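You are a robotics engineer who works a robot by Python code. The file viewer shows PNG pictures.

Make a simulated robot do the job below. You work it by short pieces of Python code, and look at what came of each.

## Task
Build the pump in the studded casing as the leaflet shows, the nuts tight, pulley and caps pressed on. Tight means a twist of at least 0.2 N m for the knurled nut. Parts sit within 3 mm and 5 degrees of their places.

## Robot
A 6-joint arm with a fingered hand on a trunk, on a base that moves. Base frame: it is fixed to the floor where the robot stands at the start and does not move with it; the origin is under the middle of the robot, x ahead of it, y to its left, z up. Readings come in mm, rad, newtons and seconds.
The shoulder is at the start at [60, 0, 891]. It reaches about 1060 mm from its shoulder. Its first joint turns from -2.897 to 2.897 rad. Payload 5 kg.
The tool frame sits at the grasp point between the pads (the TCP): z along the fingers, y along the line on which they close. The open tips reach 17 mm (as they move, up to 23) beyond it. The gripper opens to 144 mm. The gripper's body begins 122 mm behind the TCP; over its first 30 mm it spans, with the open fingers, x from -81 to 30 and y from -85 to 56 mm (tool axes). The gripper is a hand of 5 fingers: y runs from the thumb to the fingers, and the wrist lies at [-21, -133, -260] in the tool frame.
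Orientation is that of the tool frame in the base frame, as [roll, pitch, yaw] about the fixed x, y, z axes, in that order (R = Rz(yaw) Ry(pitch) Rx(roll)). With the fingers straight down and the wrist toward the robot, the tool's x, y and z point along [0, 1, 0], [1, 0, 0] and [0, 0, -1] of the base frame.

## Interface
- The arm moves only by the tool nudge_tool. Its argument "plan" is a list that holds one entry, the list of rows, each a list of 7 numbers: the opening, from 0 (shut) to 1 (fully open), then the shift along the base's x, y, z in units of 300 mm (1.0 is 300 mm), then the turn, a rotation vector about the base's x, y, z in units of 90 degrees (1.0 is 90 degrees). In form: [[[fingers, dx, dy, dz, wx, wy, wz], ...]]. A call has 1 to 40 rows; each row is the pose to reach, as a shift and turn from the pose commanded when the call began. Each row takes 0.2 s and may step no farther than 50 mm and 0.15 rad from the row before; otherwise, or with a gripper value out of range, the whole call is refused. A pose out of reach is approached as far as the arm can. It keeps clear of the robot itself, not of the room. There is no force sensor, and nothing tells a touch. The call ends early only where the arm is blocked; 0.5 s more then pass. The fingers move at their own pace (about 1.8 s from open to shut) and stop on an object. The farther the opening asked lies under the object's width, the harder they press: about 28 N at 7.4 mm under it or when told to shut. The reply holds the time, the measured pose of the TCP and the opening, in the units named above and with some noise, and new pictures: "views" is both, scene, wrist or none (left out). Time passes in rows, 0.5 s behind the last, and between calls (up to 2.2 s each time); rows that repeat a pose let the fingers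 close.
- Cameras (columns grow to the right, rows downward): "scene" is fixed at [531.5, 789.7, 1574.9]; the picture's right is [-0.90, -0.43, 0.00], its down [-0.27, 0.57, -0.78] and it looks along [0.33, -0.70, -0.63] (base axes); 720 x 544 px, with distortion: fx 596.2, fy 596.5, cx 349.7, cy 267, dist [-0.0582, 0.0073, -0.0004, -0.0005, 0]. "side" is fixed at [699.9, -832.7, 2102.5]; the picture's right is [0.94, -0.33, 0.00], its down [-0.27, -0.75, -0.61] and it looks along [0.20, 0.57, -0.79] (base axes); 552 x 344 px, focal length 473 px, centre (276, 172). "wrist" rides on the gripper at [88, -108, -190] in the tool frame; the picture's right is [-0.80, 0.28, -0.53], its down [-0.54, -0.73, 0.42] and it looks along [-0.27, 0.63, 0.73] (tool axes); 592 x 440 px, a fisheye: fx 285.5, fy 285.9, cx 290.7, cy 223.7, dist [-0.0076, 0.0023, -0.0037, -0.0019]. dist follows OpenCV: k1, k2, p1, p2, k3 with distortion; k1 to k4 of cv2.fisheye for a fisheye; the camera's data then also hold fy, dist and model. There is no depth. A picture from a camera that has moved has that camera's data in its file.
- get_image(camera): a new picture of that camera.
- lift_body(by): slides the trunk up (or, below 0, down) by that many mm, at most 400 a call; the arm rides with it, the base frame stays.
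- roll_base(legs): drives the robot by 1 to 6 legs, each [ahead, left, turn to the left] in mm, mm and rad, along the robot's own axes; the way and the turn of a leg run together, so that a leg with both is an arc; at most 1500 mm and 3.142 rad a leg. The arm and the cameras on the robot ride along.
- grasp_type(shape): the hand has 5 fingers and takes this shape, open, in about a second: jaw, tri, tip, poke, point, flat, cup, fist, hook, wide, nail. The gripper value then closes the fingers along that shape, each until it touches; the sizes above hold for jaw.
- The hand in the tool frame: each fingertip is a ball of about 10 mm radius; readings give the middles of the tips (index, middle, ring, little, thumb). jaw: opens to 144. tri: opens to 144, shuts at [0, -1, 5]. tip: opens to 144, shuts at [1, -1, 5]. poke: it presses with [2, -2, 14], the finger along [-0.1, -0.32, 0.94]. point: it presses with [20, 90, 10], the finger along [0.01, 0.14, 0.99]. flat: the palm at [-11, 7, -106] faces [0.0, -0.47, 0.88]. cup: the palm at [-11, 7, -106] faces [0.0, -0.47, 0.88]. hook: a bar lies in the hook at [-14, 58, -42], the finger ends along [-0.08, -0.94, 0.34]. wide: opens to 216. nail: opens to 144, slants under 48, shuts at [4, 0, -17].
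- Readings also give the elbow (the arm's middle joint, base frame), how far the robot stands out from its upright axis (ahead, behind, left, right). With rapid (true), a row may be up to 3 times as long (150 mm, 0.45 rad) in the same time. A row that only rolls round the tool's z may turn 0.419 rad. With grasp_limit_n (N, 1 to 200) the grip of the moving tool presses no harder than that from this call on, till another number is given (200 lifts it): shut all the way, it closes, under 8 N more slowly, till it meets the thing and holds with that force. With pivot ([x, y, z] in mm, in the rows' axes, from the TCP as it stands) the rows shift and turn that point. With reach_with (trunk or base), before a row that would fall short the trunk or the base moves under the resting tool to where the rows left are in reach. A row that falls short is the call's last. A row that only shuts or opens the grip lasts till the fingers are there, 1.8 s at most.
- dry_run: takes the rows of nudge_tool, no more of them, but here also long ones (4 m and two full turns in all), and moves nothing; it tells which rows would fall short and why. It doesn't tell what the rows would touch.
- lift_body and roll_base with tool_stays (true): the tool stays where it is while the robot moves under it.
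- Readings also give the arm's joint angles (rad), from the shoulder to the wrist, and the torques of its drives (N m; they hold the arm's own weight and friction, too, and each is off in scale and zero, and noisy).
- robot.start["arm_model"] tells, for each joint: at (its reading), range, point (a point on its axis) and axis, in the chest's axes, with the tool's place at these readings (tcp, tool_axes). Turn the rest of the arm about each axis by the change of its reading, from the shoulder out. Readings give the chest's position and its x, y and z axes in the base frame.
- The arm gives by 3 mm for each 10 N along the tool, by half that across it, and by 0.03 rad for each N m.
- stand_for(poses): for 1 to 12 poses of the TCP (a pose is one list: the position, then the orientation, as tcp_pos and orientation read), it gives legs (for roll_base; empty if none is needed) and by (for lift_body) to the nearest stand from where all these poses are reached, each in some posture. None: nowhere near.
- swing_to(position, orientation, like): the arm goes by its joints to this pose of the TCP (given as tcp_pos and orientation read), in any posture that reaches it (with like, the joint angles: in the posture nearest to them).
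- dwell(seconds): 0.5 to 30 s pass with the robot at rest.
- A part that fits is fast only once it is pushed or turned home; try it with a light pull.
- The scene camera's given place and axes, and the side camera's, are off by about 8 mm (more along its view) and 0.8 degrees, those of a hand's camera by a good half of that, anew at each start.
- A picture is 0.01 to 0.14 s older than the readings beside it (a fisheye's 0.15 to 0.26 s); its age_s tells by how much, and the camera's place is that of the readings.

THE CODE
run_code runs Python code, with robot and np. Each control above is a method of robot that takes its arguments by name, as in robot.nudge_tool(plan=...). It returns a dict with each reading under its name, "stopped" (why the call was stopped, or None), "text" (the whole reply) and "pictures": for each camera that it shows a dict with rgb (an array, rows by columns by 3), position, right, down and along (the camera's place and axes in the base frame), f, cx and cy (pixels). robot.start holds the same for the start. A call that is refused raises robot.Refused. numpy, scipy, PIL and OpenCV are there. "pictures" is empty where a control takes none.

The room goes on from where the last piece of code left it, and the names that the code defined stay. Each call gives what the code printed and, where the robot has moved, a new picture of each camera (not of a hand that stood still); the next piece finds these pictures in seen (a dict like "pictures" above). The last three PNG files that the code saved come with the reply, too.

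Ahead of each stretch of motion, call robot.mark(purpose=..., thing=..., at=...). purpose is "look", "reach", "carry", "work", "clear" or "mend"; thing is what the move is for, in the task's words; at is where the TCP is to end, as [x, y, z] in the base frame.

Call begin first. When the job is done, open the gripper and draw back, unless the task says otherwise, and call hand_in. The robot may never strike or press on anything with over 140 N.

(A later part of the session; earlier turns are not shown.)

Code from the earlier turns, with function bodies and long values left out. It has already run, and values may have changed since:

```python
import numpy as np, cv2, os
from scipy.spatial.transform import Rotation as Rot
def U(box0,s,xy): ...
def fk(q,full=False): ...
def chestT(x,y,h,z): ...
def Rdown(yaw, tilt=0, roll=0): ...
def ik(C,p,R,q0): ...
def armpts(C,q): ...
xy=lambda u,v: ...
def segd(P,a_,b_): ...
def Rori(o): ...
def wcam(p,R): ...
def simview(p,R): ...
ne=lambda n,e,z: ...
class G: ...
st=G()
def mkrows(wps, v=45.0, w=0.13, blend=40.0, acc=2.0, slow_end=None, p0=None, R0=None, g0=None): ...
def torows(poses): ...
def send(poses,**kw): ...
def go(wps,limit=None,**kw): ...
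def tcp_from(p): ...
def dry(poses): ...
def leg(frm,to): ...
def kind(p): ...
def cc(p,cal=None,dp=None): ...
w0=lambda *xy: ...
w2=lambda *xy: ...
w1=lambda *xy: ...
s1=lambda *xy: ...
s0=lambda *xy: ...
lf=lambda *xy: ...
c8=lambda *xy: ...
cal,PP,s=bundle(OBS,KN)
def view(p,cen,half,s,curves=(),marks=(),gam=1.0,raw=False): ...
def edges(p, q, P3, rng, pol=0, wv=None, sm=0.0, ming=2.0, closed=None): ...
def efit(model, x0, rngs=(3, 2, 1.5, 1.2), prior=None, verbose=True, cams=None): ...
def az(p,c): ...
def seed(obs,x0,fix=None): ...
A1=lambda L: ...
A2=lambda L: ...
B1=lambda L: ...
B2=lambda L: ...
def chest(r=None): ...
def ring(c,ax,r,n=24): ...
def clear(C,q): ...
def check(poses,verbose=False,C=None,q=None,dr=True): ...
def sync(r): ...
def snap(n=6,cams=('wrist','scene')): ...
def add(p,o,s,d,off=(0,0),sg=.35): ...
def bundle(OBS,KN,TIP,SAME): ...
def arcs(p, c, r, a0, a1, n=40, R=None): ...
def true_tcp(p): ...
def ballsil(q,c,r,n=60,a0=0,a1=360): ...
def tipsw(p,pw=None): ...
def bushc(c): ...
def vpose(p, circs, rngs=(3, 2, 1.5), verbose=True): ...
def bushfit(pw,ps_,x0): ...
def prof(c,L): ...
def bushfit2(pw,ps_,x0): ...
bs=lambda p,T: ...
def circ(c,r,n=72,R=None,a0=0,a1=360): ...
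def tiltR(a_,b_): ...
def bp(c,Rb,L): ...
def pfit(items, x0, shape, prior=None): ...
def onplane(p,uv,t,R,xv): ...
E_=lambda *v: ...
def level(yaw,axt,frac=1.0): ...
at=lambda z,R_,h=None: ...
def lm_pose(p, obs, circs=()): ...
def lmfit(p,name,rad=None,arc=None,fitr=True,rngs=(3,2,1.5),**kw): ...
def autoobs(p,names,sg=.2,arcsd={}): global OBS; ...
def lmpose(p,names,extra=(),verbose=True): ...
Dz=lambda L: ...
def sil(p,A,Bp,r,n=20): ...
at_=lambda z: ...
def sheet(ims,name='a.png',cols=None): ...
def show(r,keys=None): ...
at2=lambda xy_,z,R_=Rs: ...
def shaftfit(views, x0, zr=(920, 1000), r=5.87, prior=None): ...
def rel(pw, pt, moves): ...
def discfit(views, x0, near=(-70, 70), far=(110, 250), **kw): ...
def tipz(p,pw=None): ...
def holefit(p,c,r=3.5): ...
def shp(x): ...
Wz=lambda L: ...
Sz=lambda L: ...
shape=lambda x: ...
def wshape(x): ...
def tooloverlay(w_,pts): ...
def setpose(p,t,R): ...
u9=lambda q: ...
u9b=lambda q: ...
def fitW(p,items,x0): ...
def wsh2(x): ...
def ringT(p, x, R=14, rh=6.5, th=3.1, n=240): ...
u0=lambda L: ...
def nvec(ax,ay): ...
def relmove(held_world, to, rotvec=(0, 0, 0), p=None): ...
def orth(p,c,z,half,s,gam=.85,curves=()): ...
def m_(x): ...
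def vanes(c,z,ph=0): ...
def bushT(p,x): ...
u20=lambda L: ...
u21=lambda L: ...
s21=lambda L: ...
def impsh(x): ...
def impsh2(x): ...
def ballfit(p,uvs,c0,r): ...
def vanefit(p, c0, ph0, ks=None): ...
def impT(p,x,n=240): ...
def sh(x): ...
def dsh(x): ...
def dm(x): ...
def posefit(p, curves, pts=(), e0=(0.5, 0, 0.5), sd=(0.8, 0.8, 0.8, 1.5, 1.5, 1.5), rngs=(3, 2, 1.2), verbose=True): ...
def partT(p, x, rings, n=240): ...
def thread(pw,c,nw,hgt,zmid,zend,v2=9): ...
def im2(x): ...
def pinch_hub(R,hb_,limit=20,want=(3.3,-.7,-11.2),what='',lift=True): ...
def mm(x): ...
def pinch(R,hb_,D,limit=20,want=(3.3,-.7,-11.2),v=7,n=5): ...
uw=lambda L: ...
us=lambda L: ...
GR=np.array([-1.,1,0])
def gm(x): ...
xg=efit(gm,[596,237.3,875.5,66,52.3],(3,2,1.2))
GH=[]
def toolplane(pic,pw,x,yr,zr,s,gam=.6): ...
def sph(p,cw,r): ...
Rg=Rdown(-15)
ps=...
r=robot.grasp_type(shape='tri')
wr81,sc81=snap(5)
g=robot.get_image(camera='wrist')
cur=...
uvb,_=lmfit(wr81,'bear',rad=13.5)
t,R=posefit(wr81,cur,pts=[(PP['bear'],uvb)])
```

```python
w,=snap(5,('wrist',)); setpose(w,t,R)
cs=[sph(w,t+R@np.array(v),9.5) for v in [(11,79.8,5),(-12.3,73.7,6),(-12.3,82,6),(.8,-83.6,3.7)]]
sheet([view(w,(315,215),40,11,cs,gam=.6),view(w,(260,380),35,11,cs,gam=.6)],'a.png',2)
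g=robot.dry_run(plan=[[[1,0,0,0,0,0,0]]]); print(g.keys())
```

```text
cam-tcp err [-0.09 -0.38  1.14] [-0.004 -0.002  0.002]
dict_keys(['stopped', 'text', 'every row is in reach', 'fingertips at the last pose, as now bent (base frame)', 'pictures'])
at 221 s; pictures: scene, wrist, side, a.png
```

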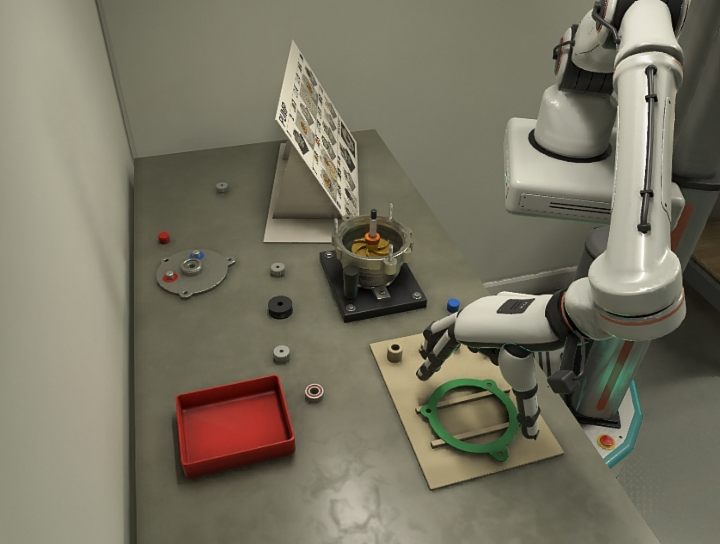

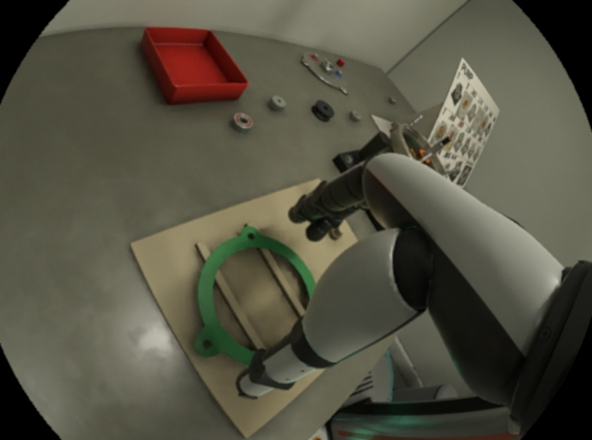

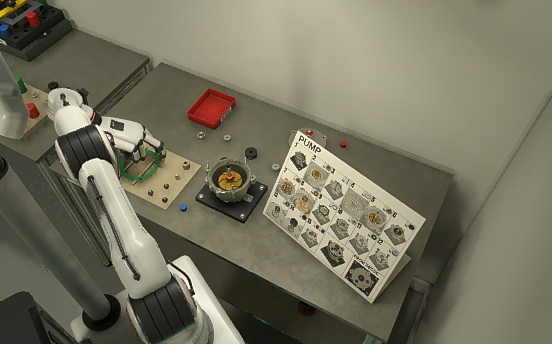

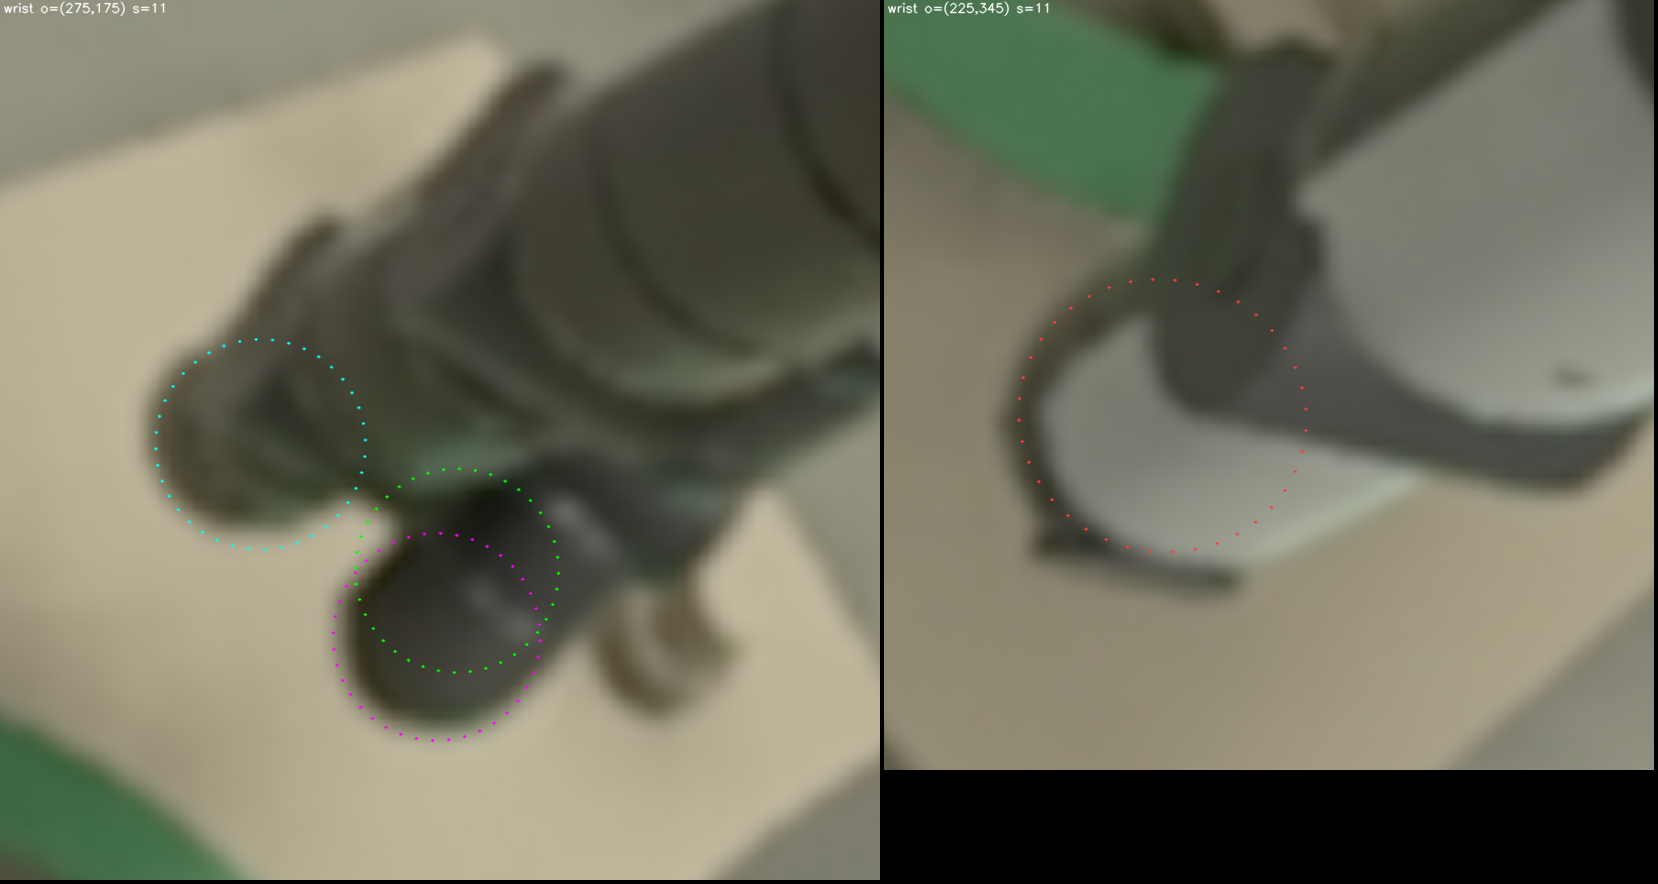

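```python
Rg2=Rot.from_rotvec(R[:,0]*np.radians(.45)).as_matrix()@st.R
if (Rg2@[0,-80,0])[2]>(st.R@[0,-80,0])[2]: Rg2=Rot.from_rotvec(-R[:,0]*np.radians(.45)).as_matrix()@st.R
print((Rg2@[0,-80,0])[2], (R@[0,-80,0])[2])
pg=st.p+R@(R.T@(xg[:3]-t)-[-.3,-2.5,0]); pg[2]=880.0
ps=mkrows([(pg,Rg2,144)],v=12,acc=1.5,slow_end=(4,4))
r=send(ps+[(pg,Rg2,134)]+[(pg,Rg2,0)]*6,grasp_limit_n=6)
print(np.array(r['fingertips'])[[0,1,4]])
wr82,sc82=snap(4)
sheet([view(wr82,(250,290),110,4,gam=.8),view(sc82,(595,237,885),(70,55),6.5),toolplane(sc82,wr82,11,(20,120),(-110,25),6),toolplane(sc82,wr82,0,(-120,-20),(-110,25),6)],'a.png',2)
```

```text
-0.6283077642048174 -0.24338860287624164
t 224.6 tcp [597.9, 235.5, 882.9] yaw -15.1 gap 137.6 q [-1.51  1.01  1.15 -1.07  1.63  1.79] tq [ -0.  -22.6 -14.2  -1.3   0.1  -0. ] chest 1180.1 tips [12.2, 77.4, 5.9] [-12.3, 78.9, 6.3] [-1.1, -73.2, 6.3]
  rows 13 err [ 0.3 -0.4  2.9] [-0.001  0.002 -0.002]
[[ 12.2  77.4   5.9]
 [-12.3  78.9   6.3]
 [ -1.1 -73.2   6.3]]
  cam-tcp err [-0.44 -0.11  3.19] [-0.002 -0.001  0.002]
at 225 s; pictures: scene, wrist, side, a.png
```

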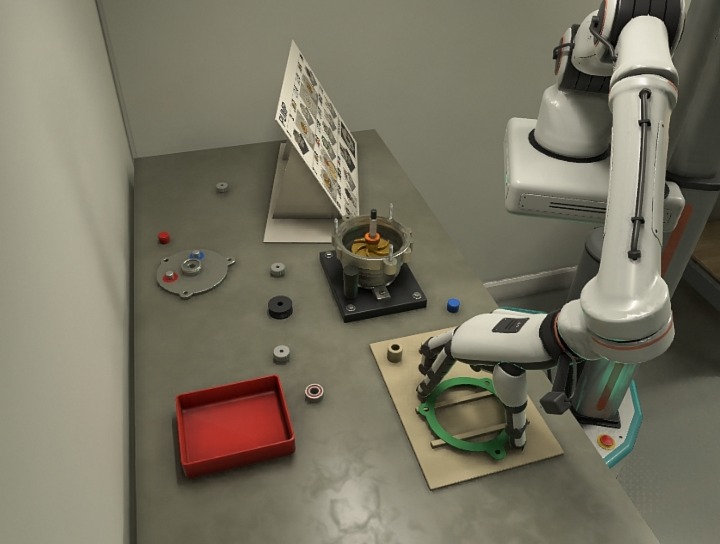

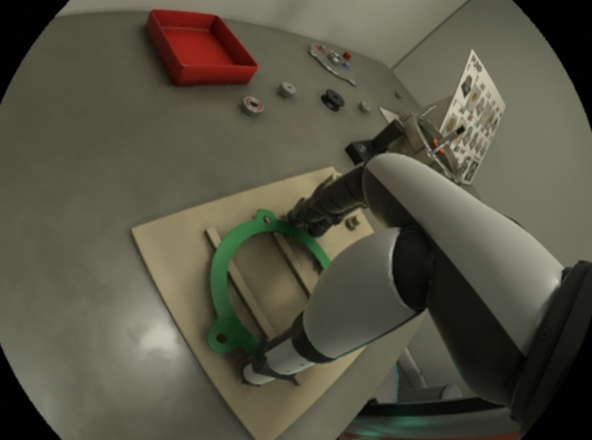

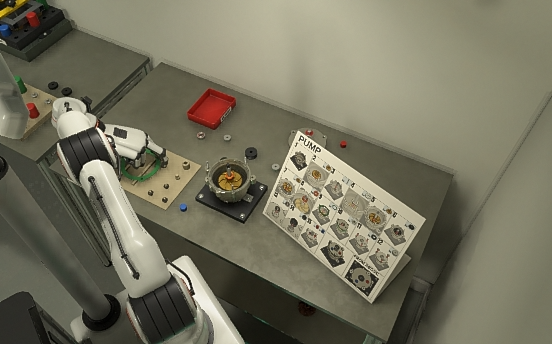

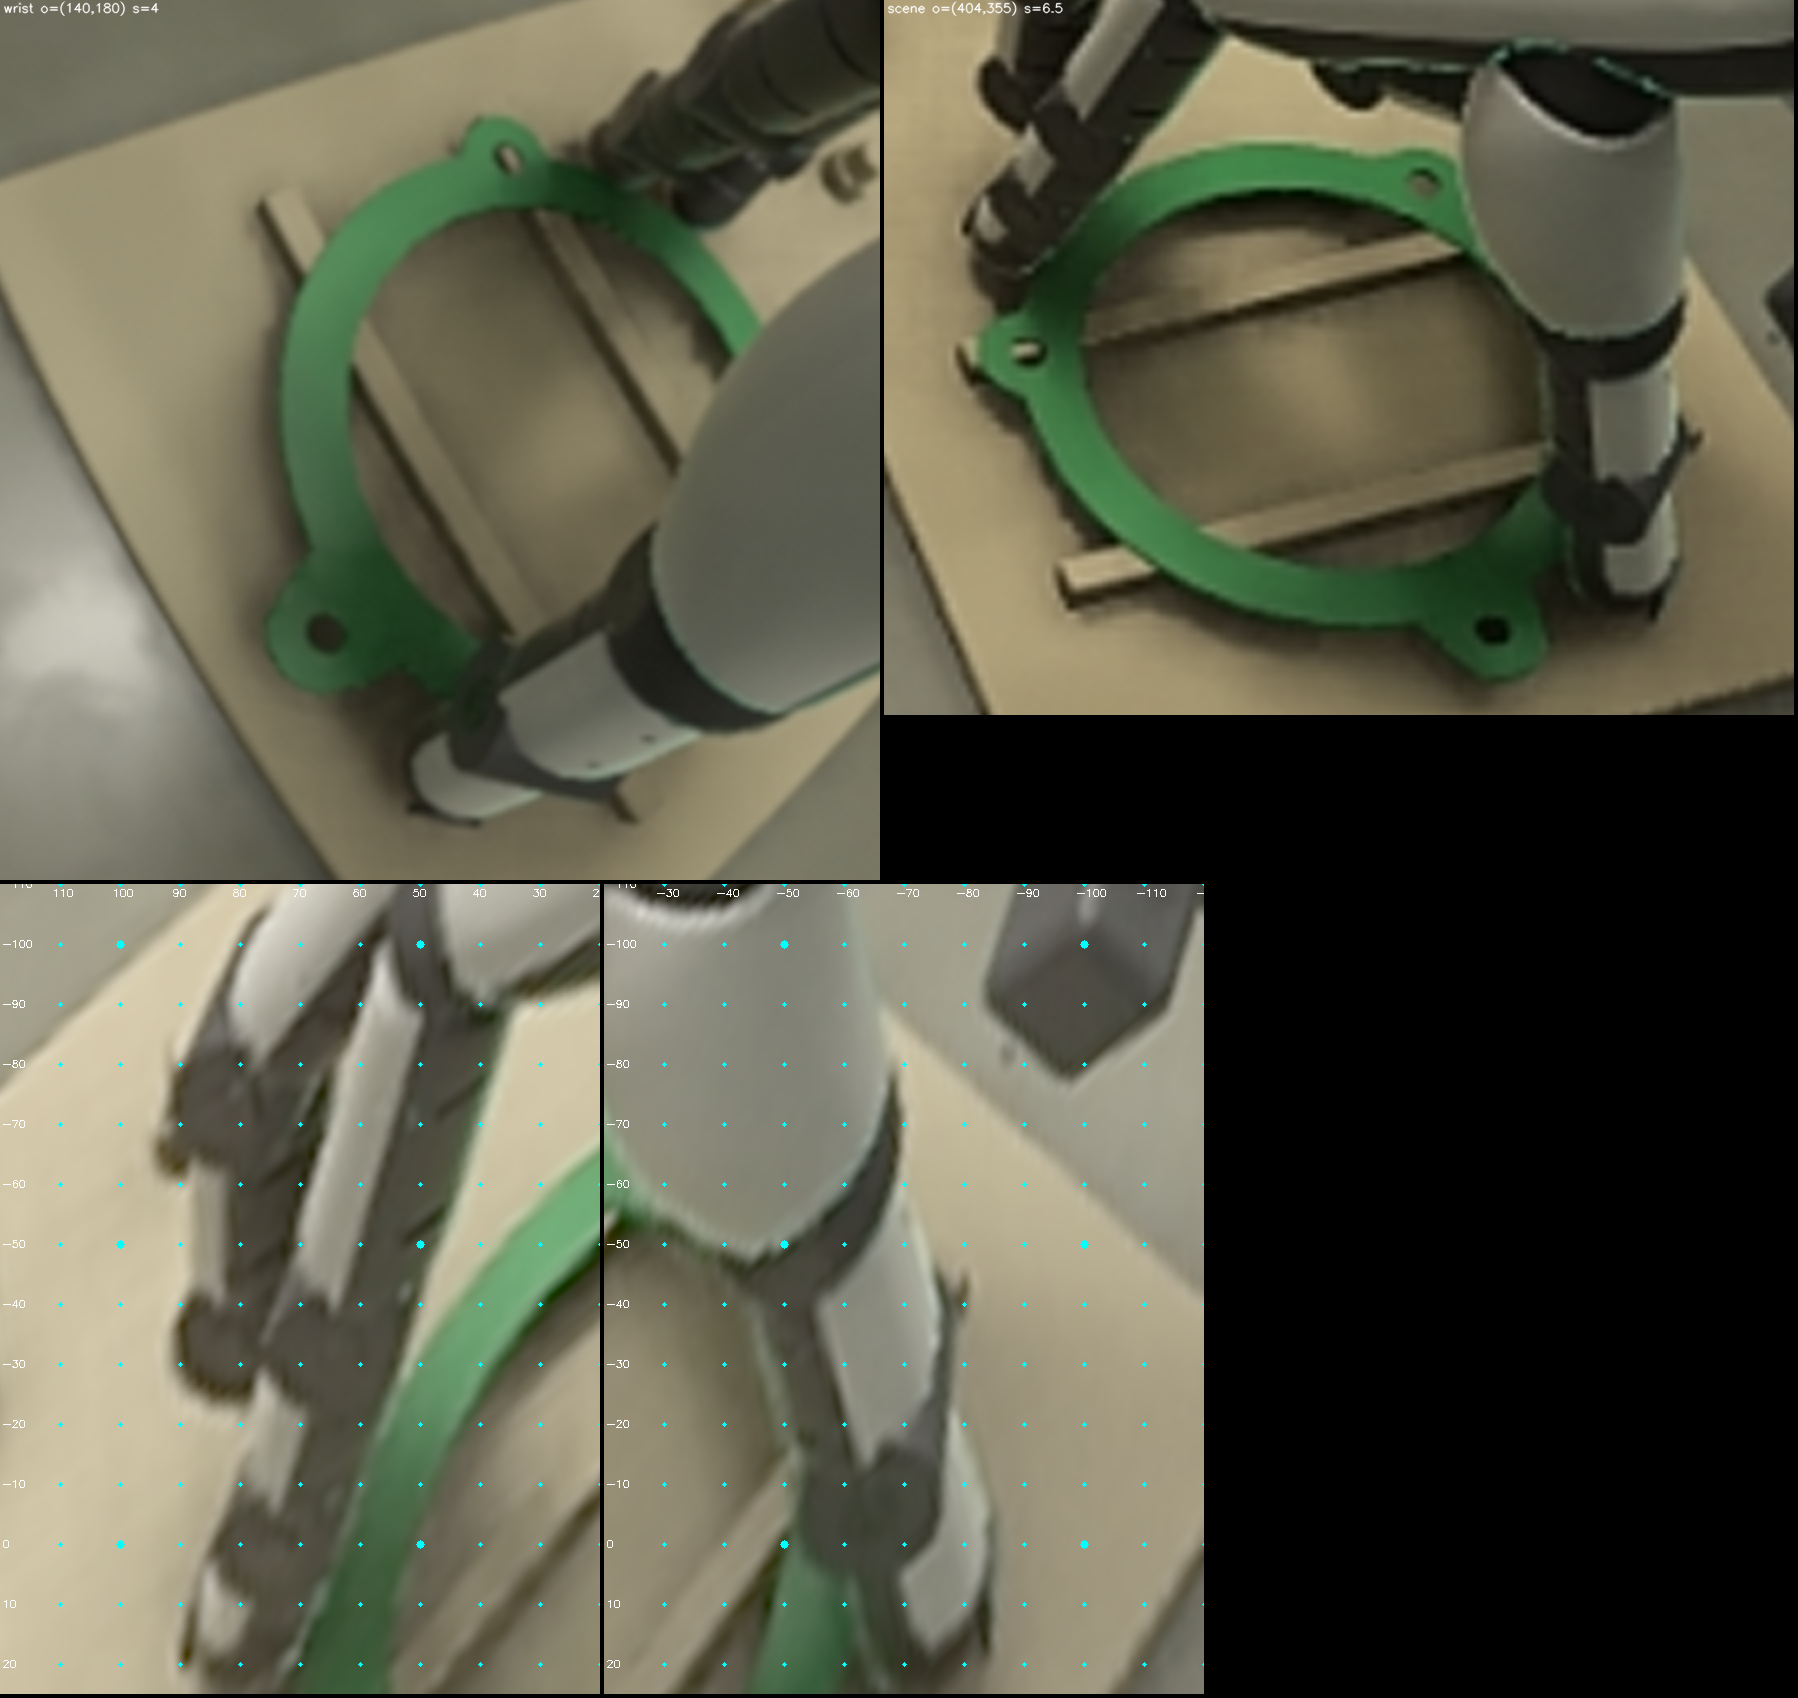

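```python
robot.mark(purpose="carry",thing="green gasket",at=[852.5,23,980])
r=send(mkrows([(pg+[0,0,14],None,0)],v=3.5,acc=1))
print(np.array(r['fingertips'])[[0,1,4]])
wr83,sc83=snap(4)
sheet([view(wr83,(250,290),110,4,gam=.8),view(sc83,(595,237,885),(70,55),6.5)],'a.png',2)
```

```text
t 226.1 tcp [598.9, 236.9, 896.6] yaw -15.2 gap 131.0 q [-1.51  0.98  1.15 -1.08  1.64  1.77] tq [ -0.1 -23.8 -17.4  -1.7   0.3  -0. ] chest 1180.1 tips [11.7, 74.3, 6.6] [-12.1, 75.2, 6.2] [-0.1, -72.0, 5.2]
  rows 6 err [1.3 1.  2.6] [-0.     0.002 -0.004]
[[ 11.7  74.3   6.6]
 [-12.1  75.2   6.2]
 [ -0.1 -72.    5.2]]
  cam-tcp err [-0.16 -0.27  3.55] [-0.003  0.002 -0.002]
at 226 s; pictures: scene, wrist, side, a.png
```

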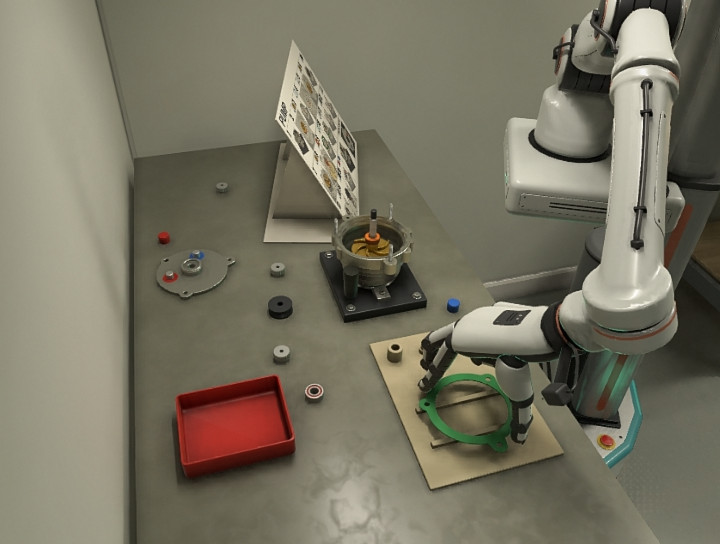

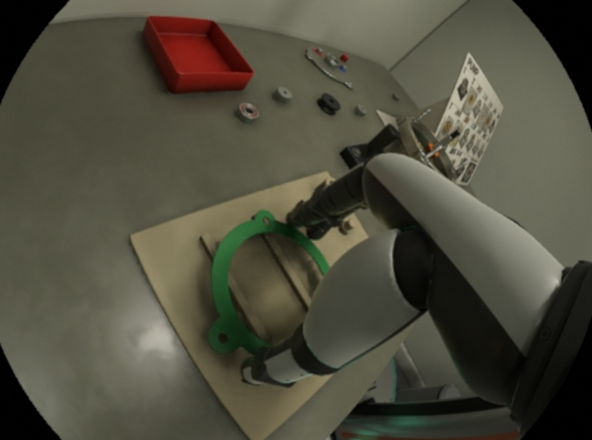

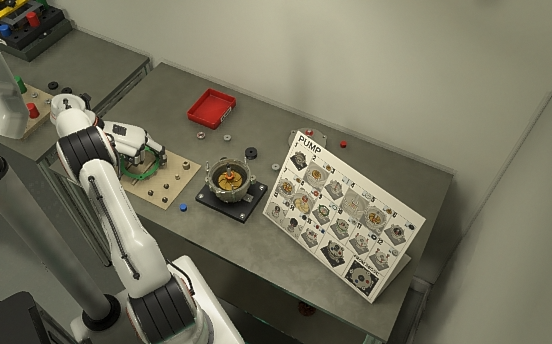

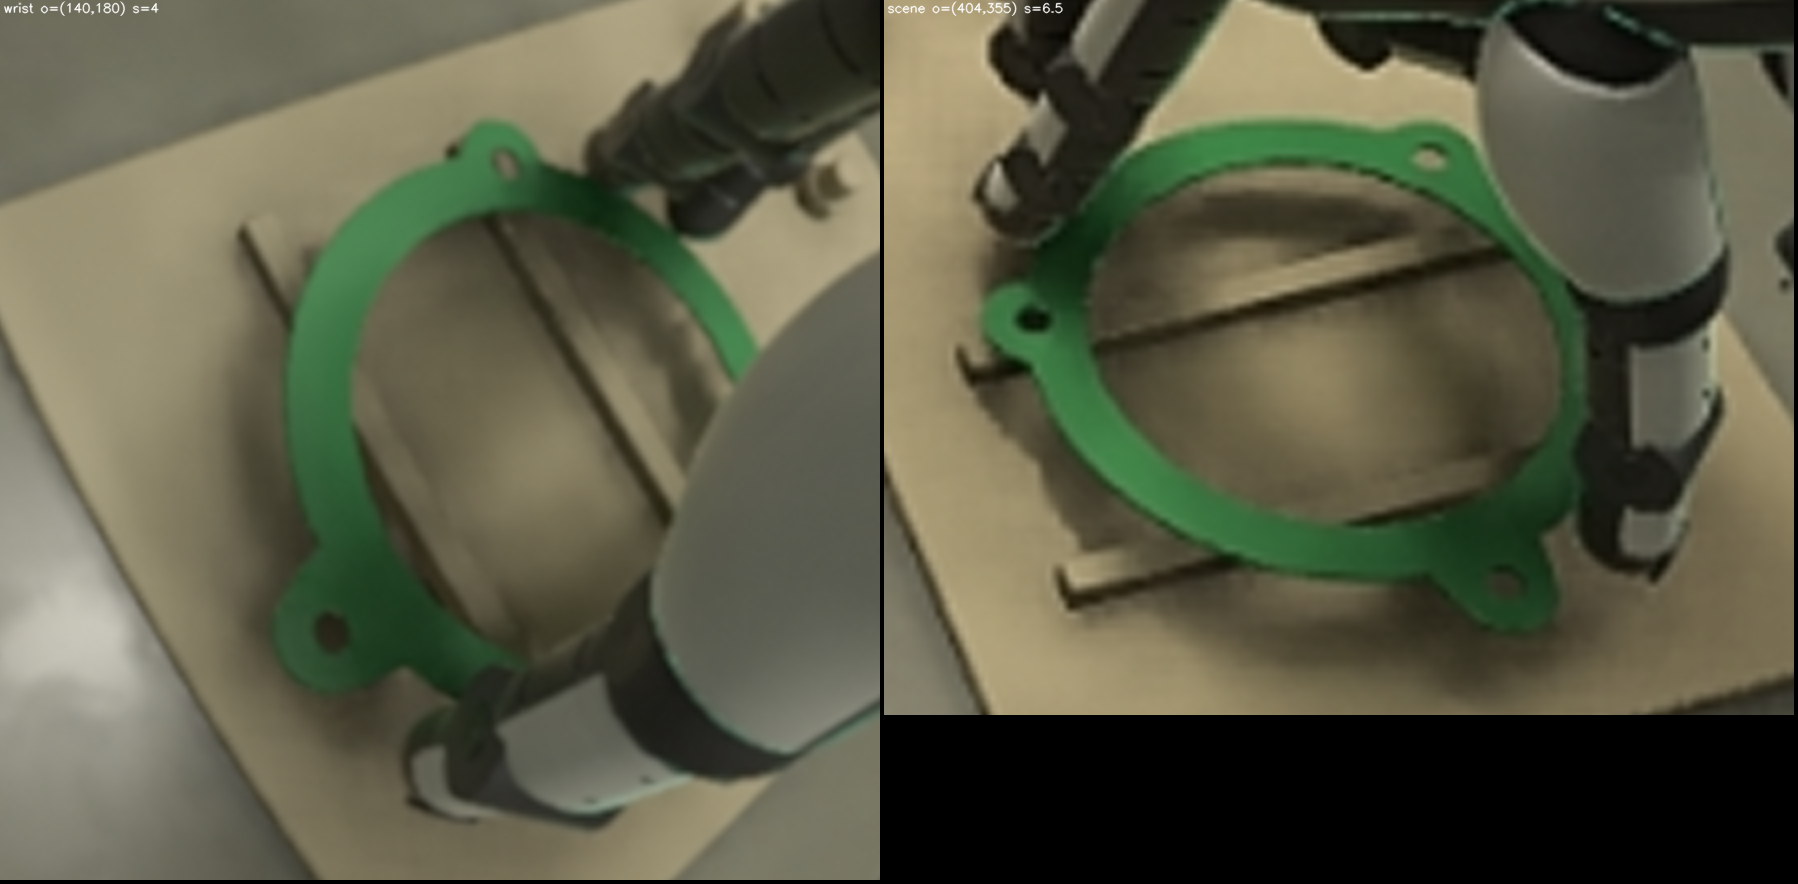

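```python
GHl=np.array([h[:2]-xg[:2] for h in GH])   # holes in the gasket's own frame
def gpose(x): return np.array(x[:3]),Rot.from_rotvec([np.radians(x[3]),np.radians(x[4]),0]).as_matrix()@Rot.from_euler('z',x[5],degrees=True).as_matrix()
def gcur(x,cam):
    c,M=gpose(x); o=[]
    if cam=='w': oa=[(34,125),(-48,-28)]; ia=[(-45,150)]; hs=[1,2]
    else: oa=[(34,125),(-80,-40)]; ia=[(-170,-30),(5,165)]; hs=[0,1,2]
    for a in oa: o.append(circ(c,xg[3],max(6,(a[1]-a[0])//4),M,*a))
    for a in ia: o.append(circ(c,xg[4],(a[1]-a[0])//4,M,*a))
    for h in hs: o.append(circ(c+M@np.r_[GHl[h],0],3.5,14,M))
    for h in hs:
        a=np.degrees(np.arctan2(GHl[h][1],GHl[h][0])); o.append(circ(c+M@np.r_[GHl[h],0],EARR,12,M,a-65,a+65))
    return o
EARR=10.9
def gfit(pw,ps_,x0,rngs=(4,3,2,1.2)):
    return efit(lambda x:[dict(p=pw,P=P,wv=GR) for P in gcur(x,'w')]+[dict(p=ps_,P=P,wv=GR) for P in gcur(x,'s')],x0,rngs)
def lmpose2(p,names,pts=()):
    return lmpose(p,names,extra=pts)
for p in (wr82,wr83):
    ex=[]
    lmpose(p,['bear','nutA','pulley'])
x82=gfit(wr82,sc82,[600,234,876,0,0,0]); x83=gfit(wr83,sc83,[599,235,890,0,0,0])
for p,x in ((wr82,x82),(wr83,x83)):
    t,R=true_tcp(p); c,M=gpose(x); print(R.T@(c-t),R.T@M[:,2])
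    for k in (0,1,4):
        tip=t+R@np.array(p['rd']['fingertips'][k]); l=M.T@(tip-c); print('   ',k,np.hypot(*l[:2]).round(1),l[2].round(1))
sheet([view(wr83,(250,290),85,5.5,gcur(x83,'w'),gam=.8),view(sc83,(595,237,885),(65,55),7,gcur(x83,'s'))],'a.png',2)
```

```text
dp [-0.02 -0.44 -0.14  0.    0.64  0.23] res [ 0.4  0.1 -0.2 -0.1 -0.   0. ] true-cmd [-0.46 -0.55  3.05]
dp [-0.16 -0.27 -1.12 -0.21  4.05  1.79] res [ 0.4  0.2 -0.2 -0.  -0.1 -0.1] true-cmd [-0.32 -0.53  2.42]
fit [600.06 234.52 875.06   0.31  -1.08   0.5 ] +- [0.14 0.15 0.28 0.16 0.25 0.15] n [22, 6, 48, 14, 14, 12, 12, 22, 10, 29, 40, 14, 14, 14, 12, 12, 12] med 0.184
fit [600.04 234.46 887.73   2.89   1.57   0.08] +- [0.12 0.13 0.22 0.14 0.2  0.14] n [22, 6, 48, 14, 14, 12, 12, 22, 10, 35, 40, 14, 14, 14, 12, 12, 12] med 0.178
[-0.053  2.983  8.014] [-0.012 -0.008 -1.   ]
    0 75.4 1.3
    1 76.9 1.2
    4 76.2 2.4
[-0.141  2.894  8.702] [-0.046  0.043 -0.998]
    0 72.3 4.6
    1 73.1 6.1
    4 75.0 0.3
at 226 s; pictures: a.png
```

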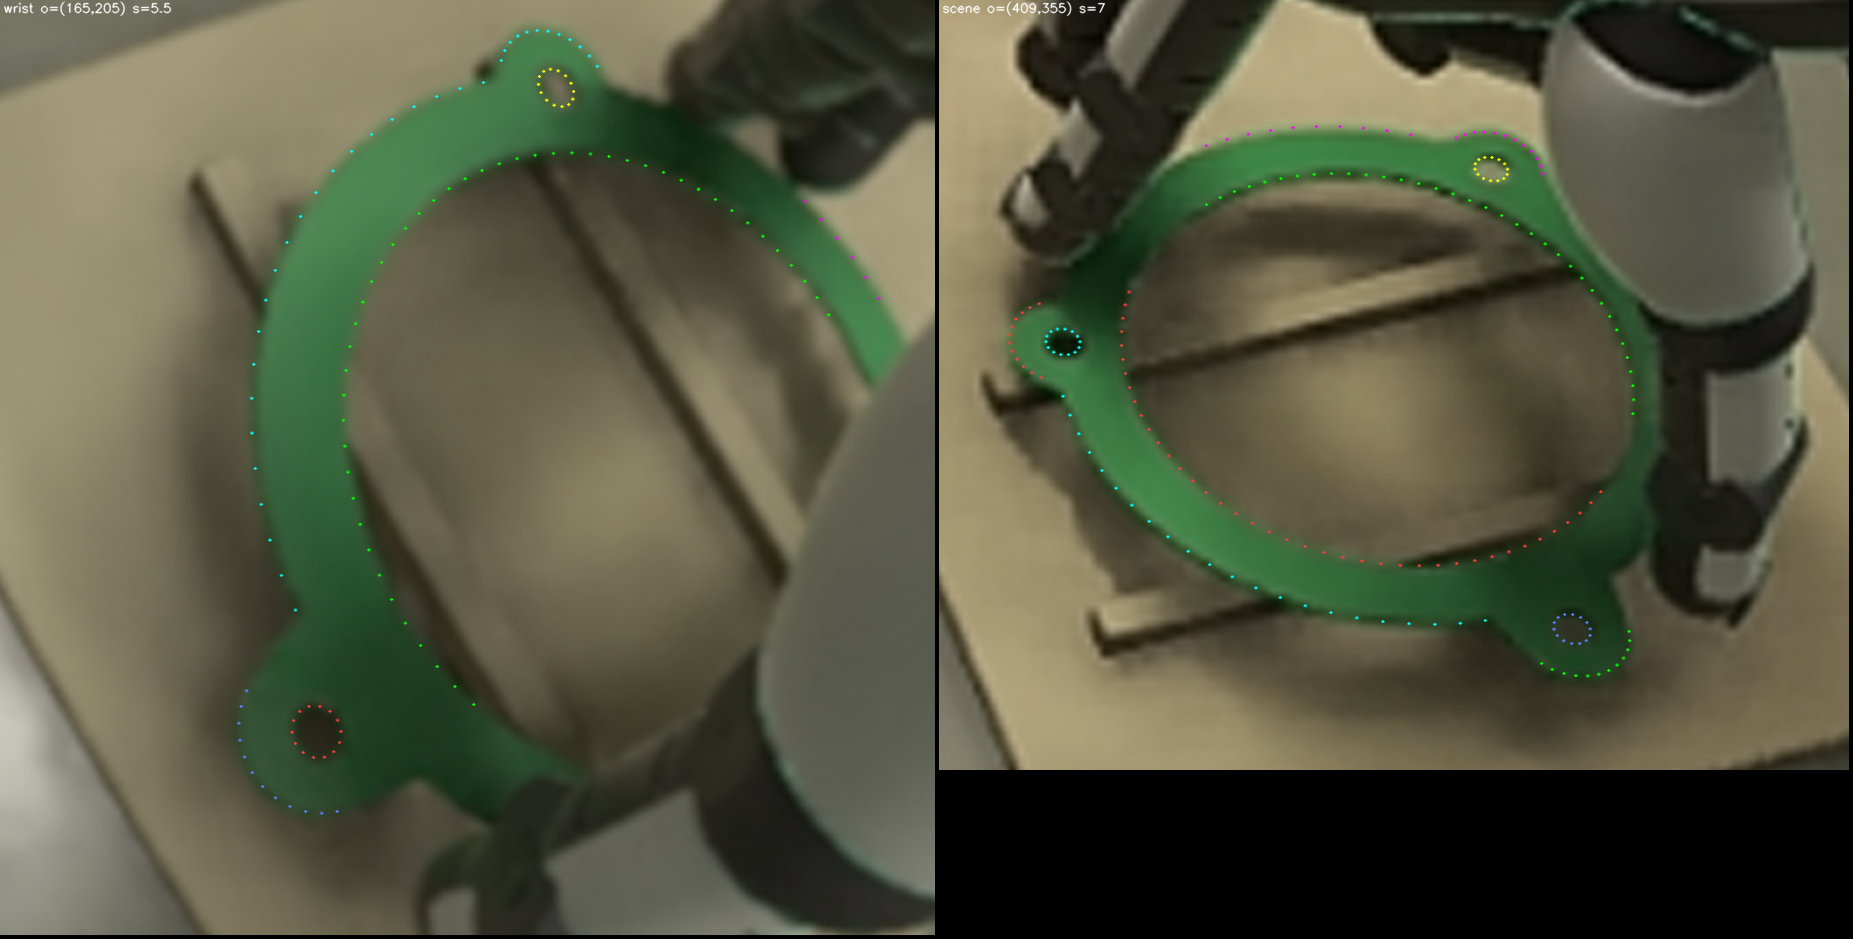

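```python
g=robot.get_image(camera='wrist'); print(g['text'][:300], g['taken'])
wr84,sc84=snap(5); setpose(wr84,*true_tcp(wr83))
x84=gfit(wr84,sc84,x83,(2,1.2))
g=robot.dry_run(plan=[[[0,0,0,0,0,0,0]]]); print(g['text'])
```

```text
taken 
  cam-tcp err [-0.16 -0.27  3.55] [-0.003  0.002 -0.002]
fit [600.03 234.47 887.74   2.87   1.54   0.12] +- [0.11 0.12 0.21 0.13 0.18 0.13] n [22, 6, 47, 14, 14, 12, 12, 22, 10, 35, 40, 14, 14, 14, 12, 12, 12] med 0.163
every row is in reach
fingertips at the last pose, as now bent (base frame): [[674.0, 228.0, 888.0], [667.0, 205.0, 889.0], [582.0, 203.0, 987.0], [576.0, 187.0, 994.0], [529.0, 255.0, 889.0]]
at 226 s; pictures: scene, wrist, side
```

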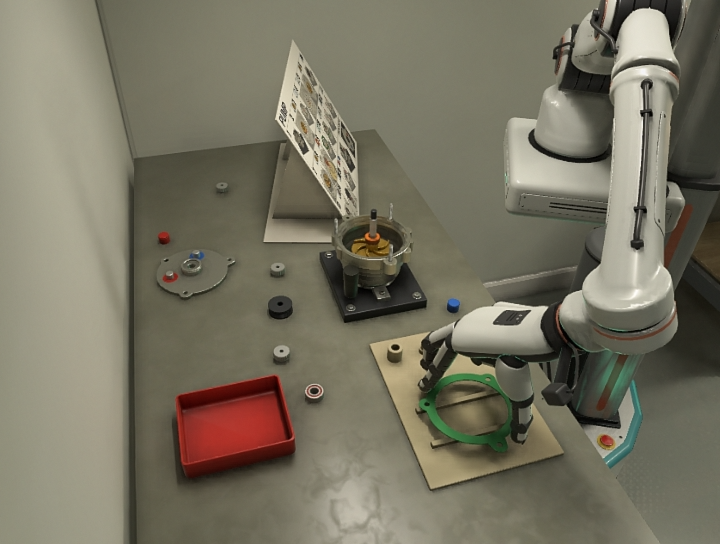

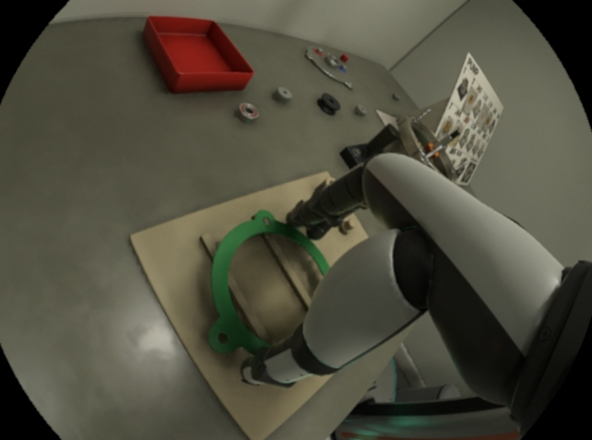

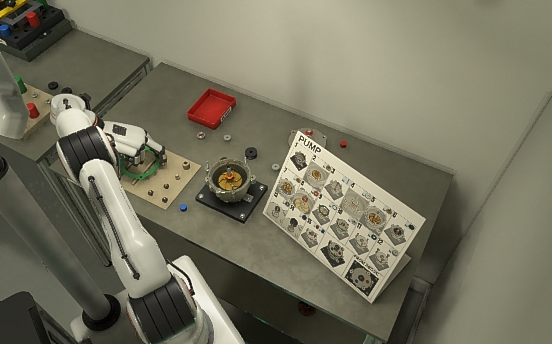

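```python
r=send(mkrows([(st.p+[0,0,25],None,0)],v=6,acc=1.5))
print(np.array(r['fingertips'])[[0,1,4]])
wr85,sc85=snap(4); lmpose(wr85,['bear','nutA','pulley'])
x85=gfit(wr85,sc85,x83+[0,0,24,0,0,0],(5,4,3,2,1.2))
def grel(p,x):
    t,R=true_tcp(p); c,M=gpose(x); print(R.T@(c-t),R.T@M[:,2])
    for k in (0,1,4):
        tip=t+R@np.array(p['rd']['fingertips'][k]); l=M.T@(tip-c); print('   ',k,np.hypot(*l[:2]).round(1),l[2].round(1))
grel(wr85,x85)
sheet([view(wr85,(250,290),85,5.5,gcur(x85,'w'),gam=.8),view(sc85,(595,237,910),(65,55),7,gcur(x85,'s'))],'a.png',2)
```

```text
t 227.8 tcp [596.4, 235.1, 920.0] yaw -15.2 gap 101.3 q [-1.52  0.95  1.16 -1.09  1.68  1.74] tq [ -0.6 -23.7 -17.5  -1.7   0.2   0. ] chest 1180.1 tips [13.2, 78.3, 6.2] [-13.0, 54.3, 5.6] [0.5, -53.9, 4.5]
  rows 6 err [-1.2 -0.8  1. ] [-0.     0.002 -0.004]
[[ 13.2  78.3   6.2]
 [-13.   54.3   5.6]
 [  0.5 -53.9   4.5]]
  cam-tcp err [-1.78 -0.02  1.66] [-0.002  0.001  0.001]
dp [-0.05 -0.87 -0.22  0.04  1.6  -0.74] res [ 0.5  0.  -0.2  0.1 -0.   0. ] true-cmd [-1.83 -0.89  1.44]
fit [599.68 234.63 907.25   9.55   4.47  -6.05] +- [0.75 0.81 1.49 1.04 0.9  0.8 ] n [9, 0, 20, 0, 0, 2, 0, 2, 1, 12, 5, 0, 4, 10, 0, 7, 2] med 0.293
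[ 0.663  3.807 13.209] [-0.142  0.124 -0.982]
    0 74.5 14.3
    1 50.5 15.7
    4 58.3 1.4
at 232 s; pictures: scene, wrist, side, a.png
```

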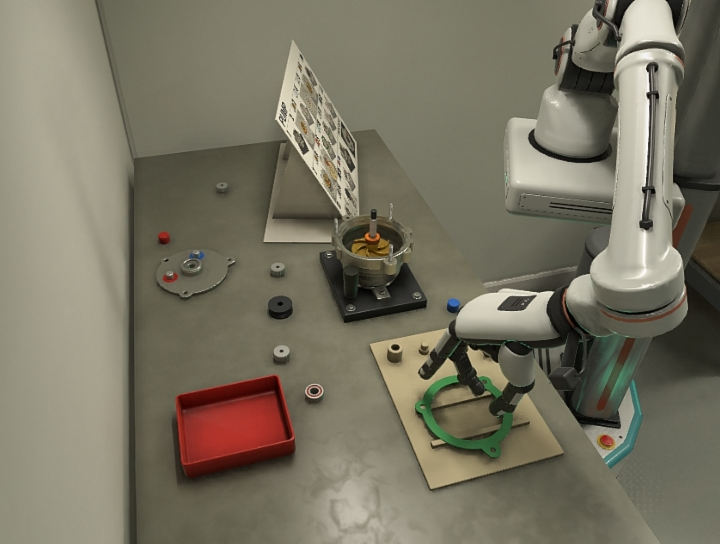

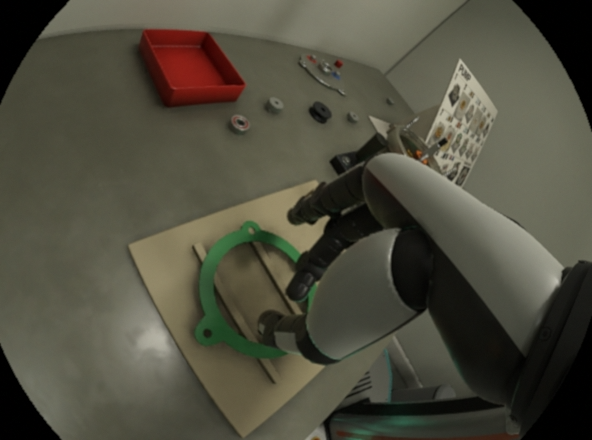

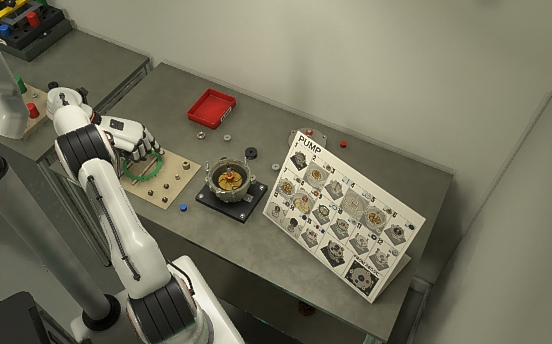

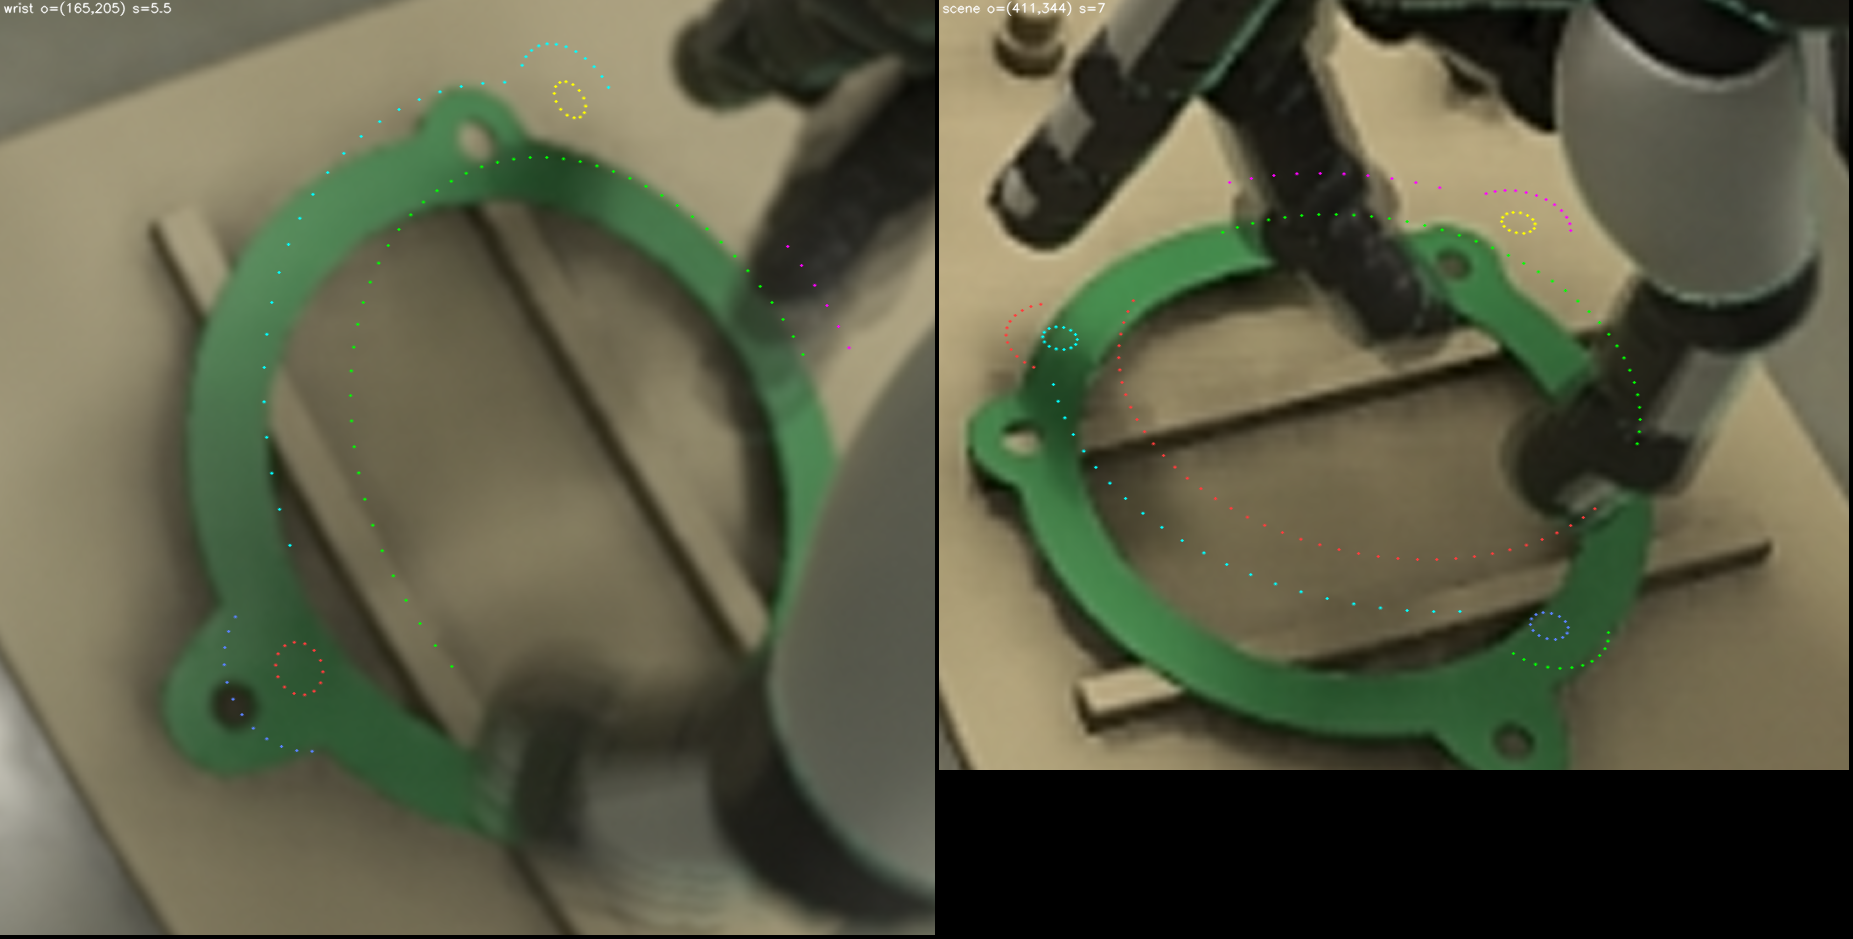

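```python
wr86,sc86=snap(5); lmpose(wr86,['bear','nutA','pulley'])
def gcur2(x,cam):
    c,M=gpose(x); o=[]
    if cam=='w': oa=[(34,125),(-20,8),(152,175)]; ia=[(-15,185)]; hs=[1,2]
    else: oa=[(34,125),(-30,8),(152,195)]; ia=[(-30,190)]; hs=[1,2]
    for a in oa: o.append(circ(c,xg[3],max(6,(a[1]-a[0])//4),M,*a))
    for a in ia: o.append(circ(c,xg[4],(a[1]-a[0])//4,M,*a))
    for h in hs: o.append(circ(c+M@np.r_[GHl[h],0],3.5,14,M))
    for h in hs:
        a=np.degrees(np.arctan2(GHl[h][1],GHl[h][0])); o.append(circ(c+M@np.r_[GHl[h],0],EARR,12,M,a-65,a+65))
    return o
x86=efit(lambda x:[dict(p=wr86,P=P,wv=GR) for P in gcur2([x[0],x[1],x[2],0,0,x[3]],'w')]+[dict(p=sc86,P=P,wv=GR) for P in gcur2([x[0],x[1],x[2],0,0,x[3]],'s')],[603,238,876,0],(6,4,3,2,1.2))
x86=np.array([*x86[:3],0,0,x86[3]])
sheet([orth(wr86,(600,237),876,95,4.5,curves=gcur2(x86,'w')),orth(sc86,(600,237),876,95,4.5,curves=gcur2(x86,'s'))],'a.png',2)
```

```text
cam-tcp err [-1.8  -0.02  1.66] [-0.002  0.001  0.001]
dp [-0.05 -0.84 -0.21  0.04  1.6  -0.83] res [ 0.5  0.  -0.2  0.1 -0.   0. ] true-cmd [-1.85 -0.86  1.45]
fit [605.2  233.8  875.72  -0.9 ] +- [0.07 0.09 0.18 0.09] n [22, 7, 6, 50, 14, 14, 12, 12, 22, 9, 10, 55, 14, 14, 12, 12] med 0.14
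at 237 s; pictures: a.png
```

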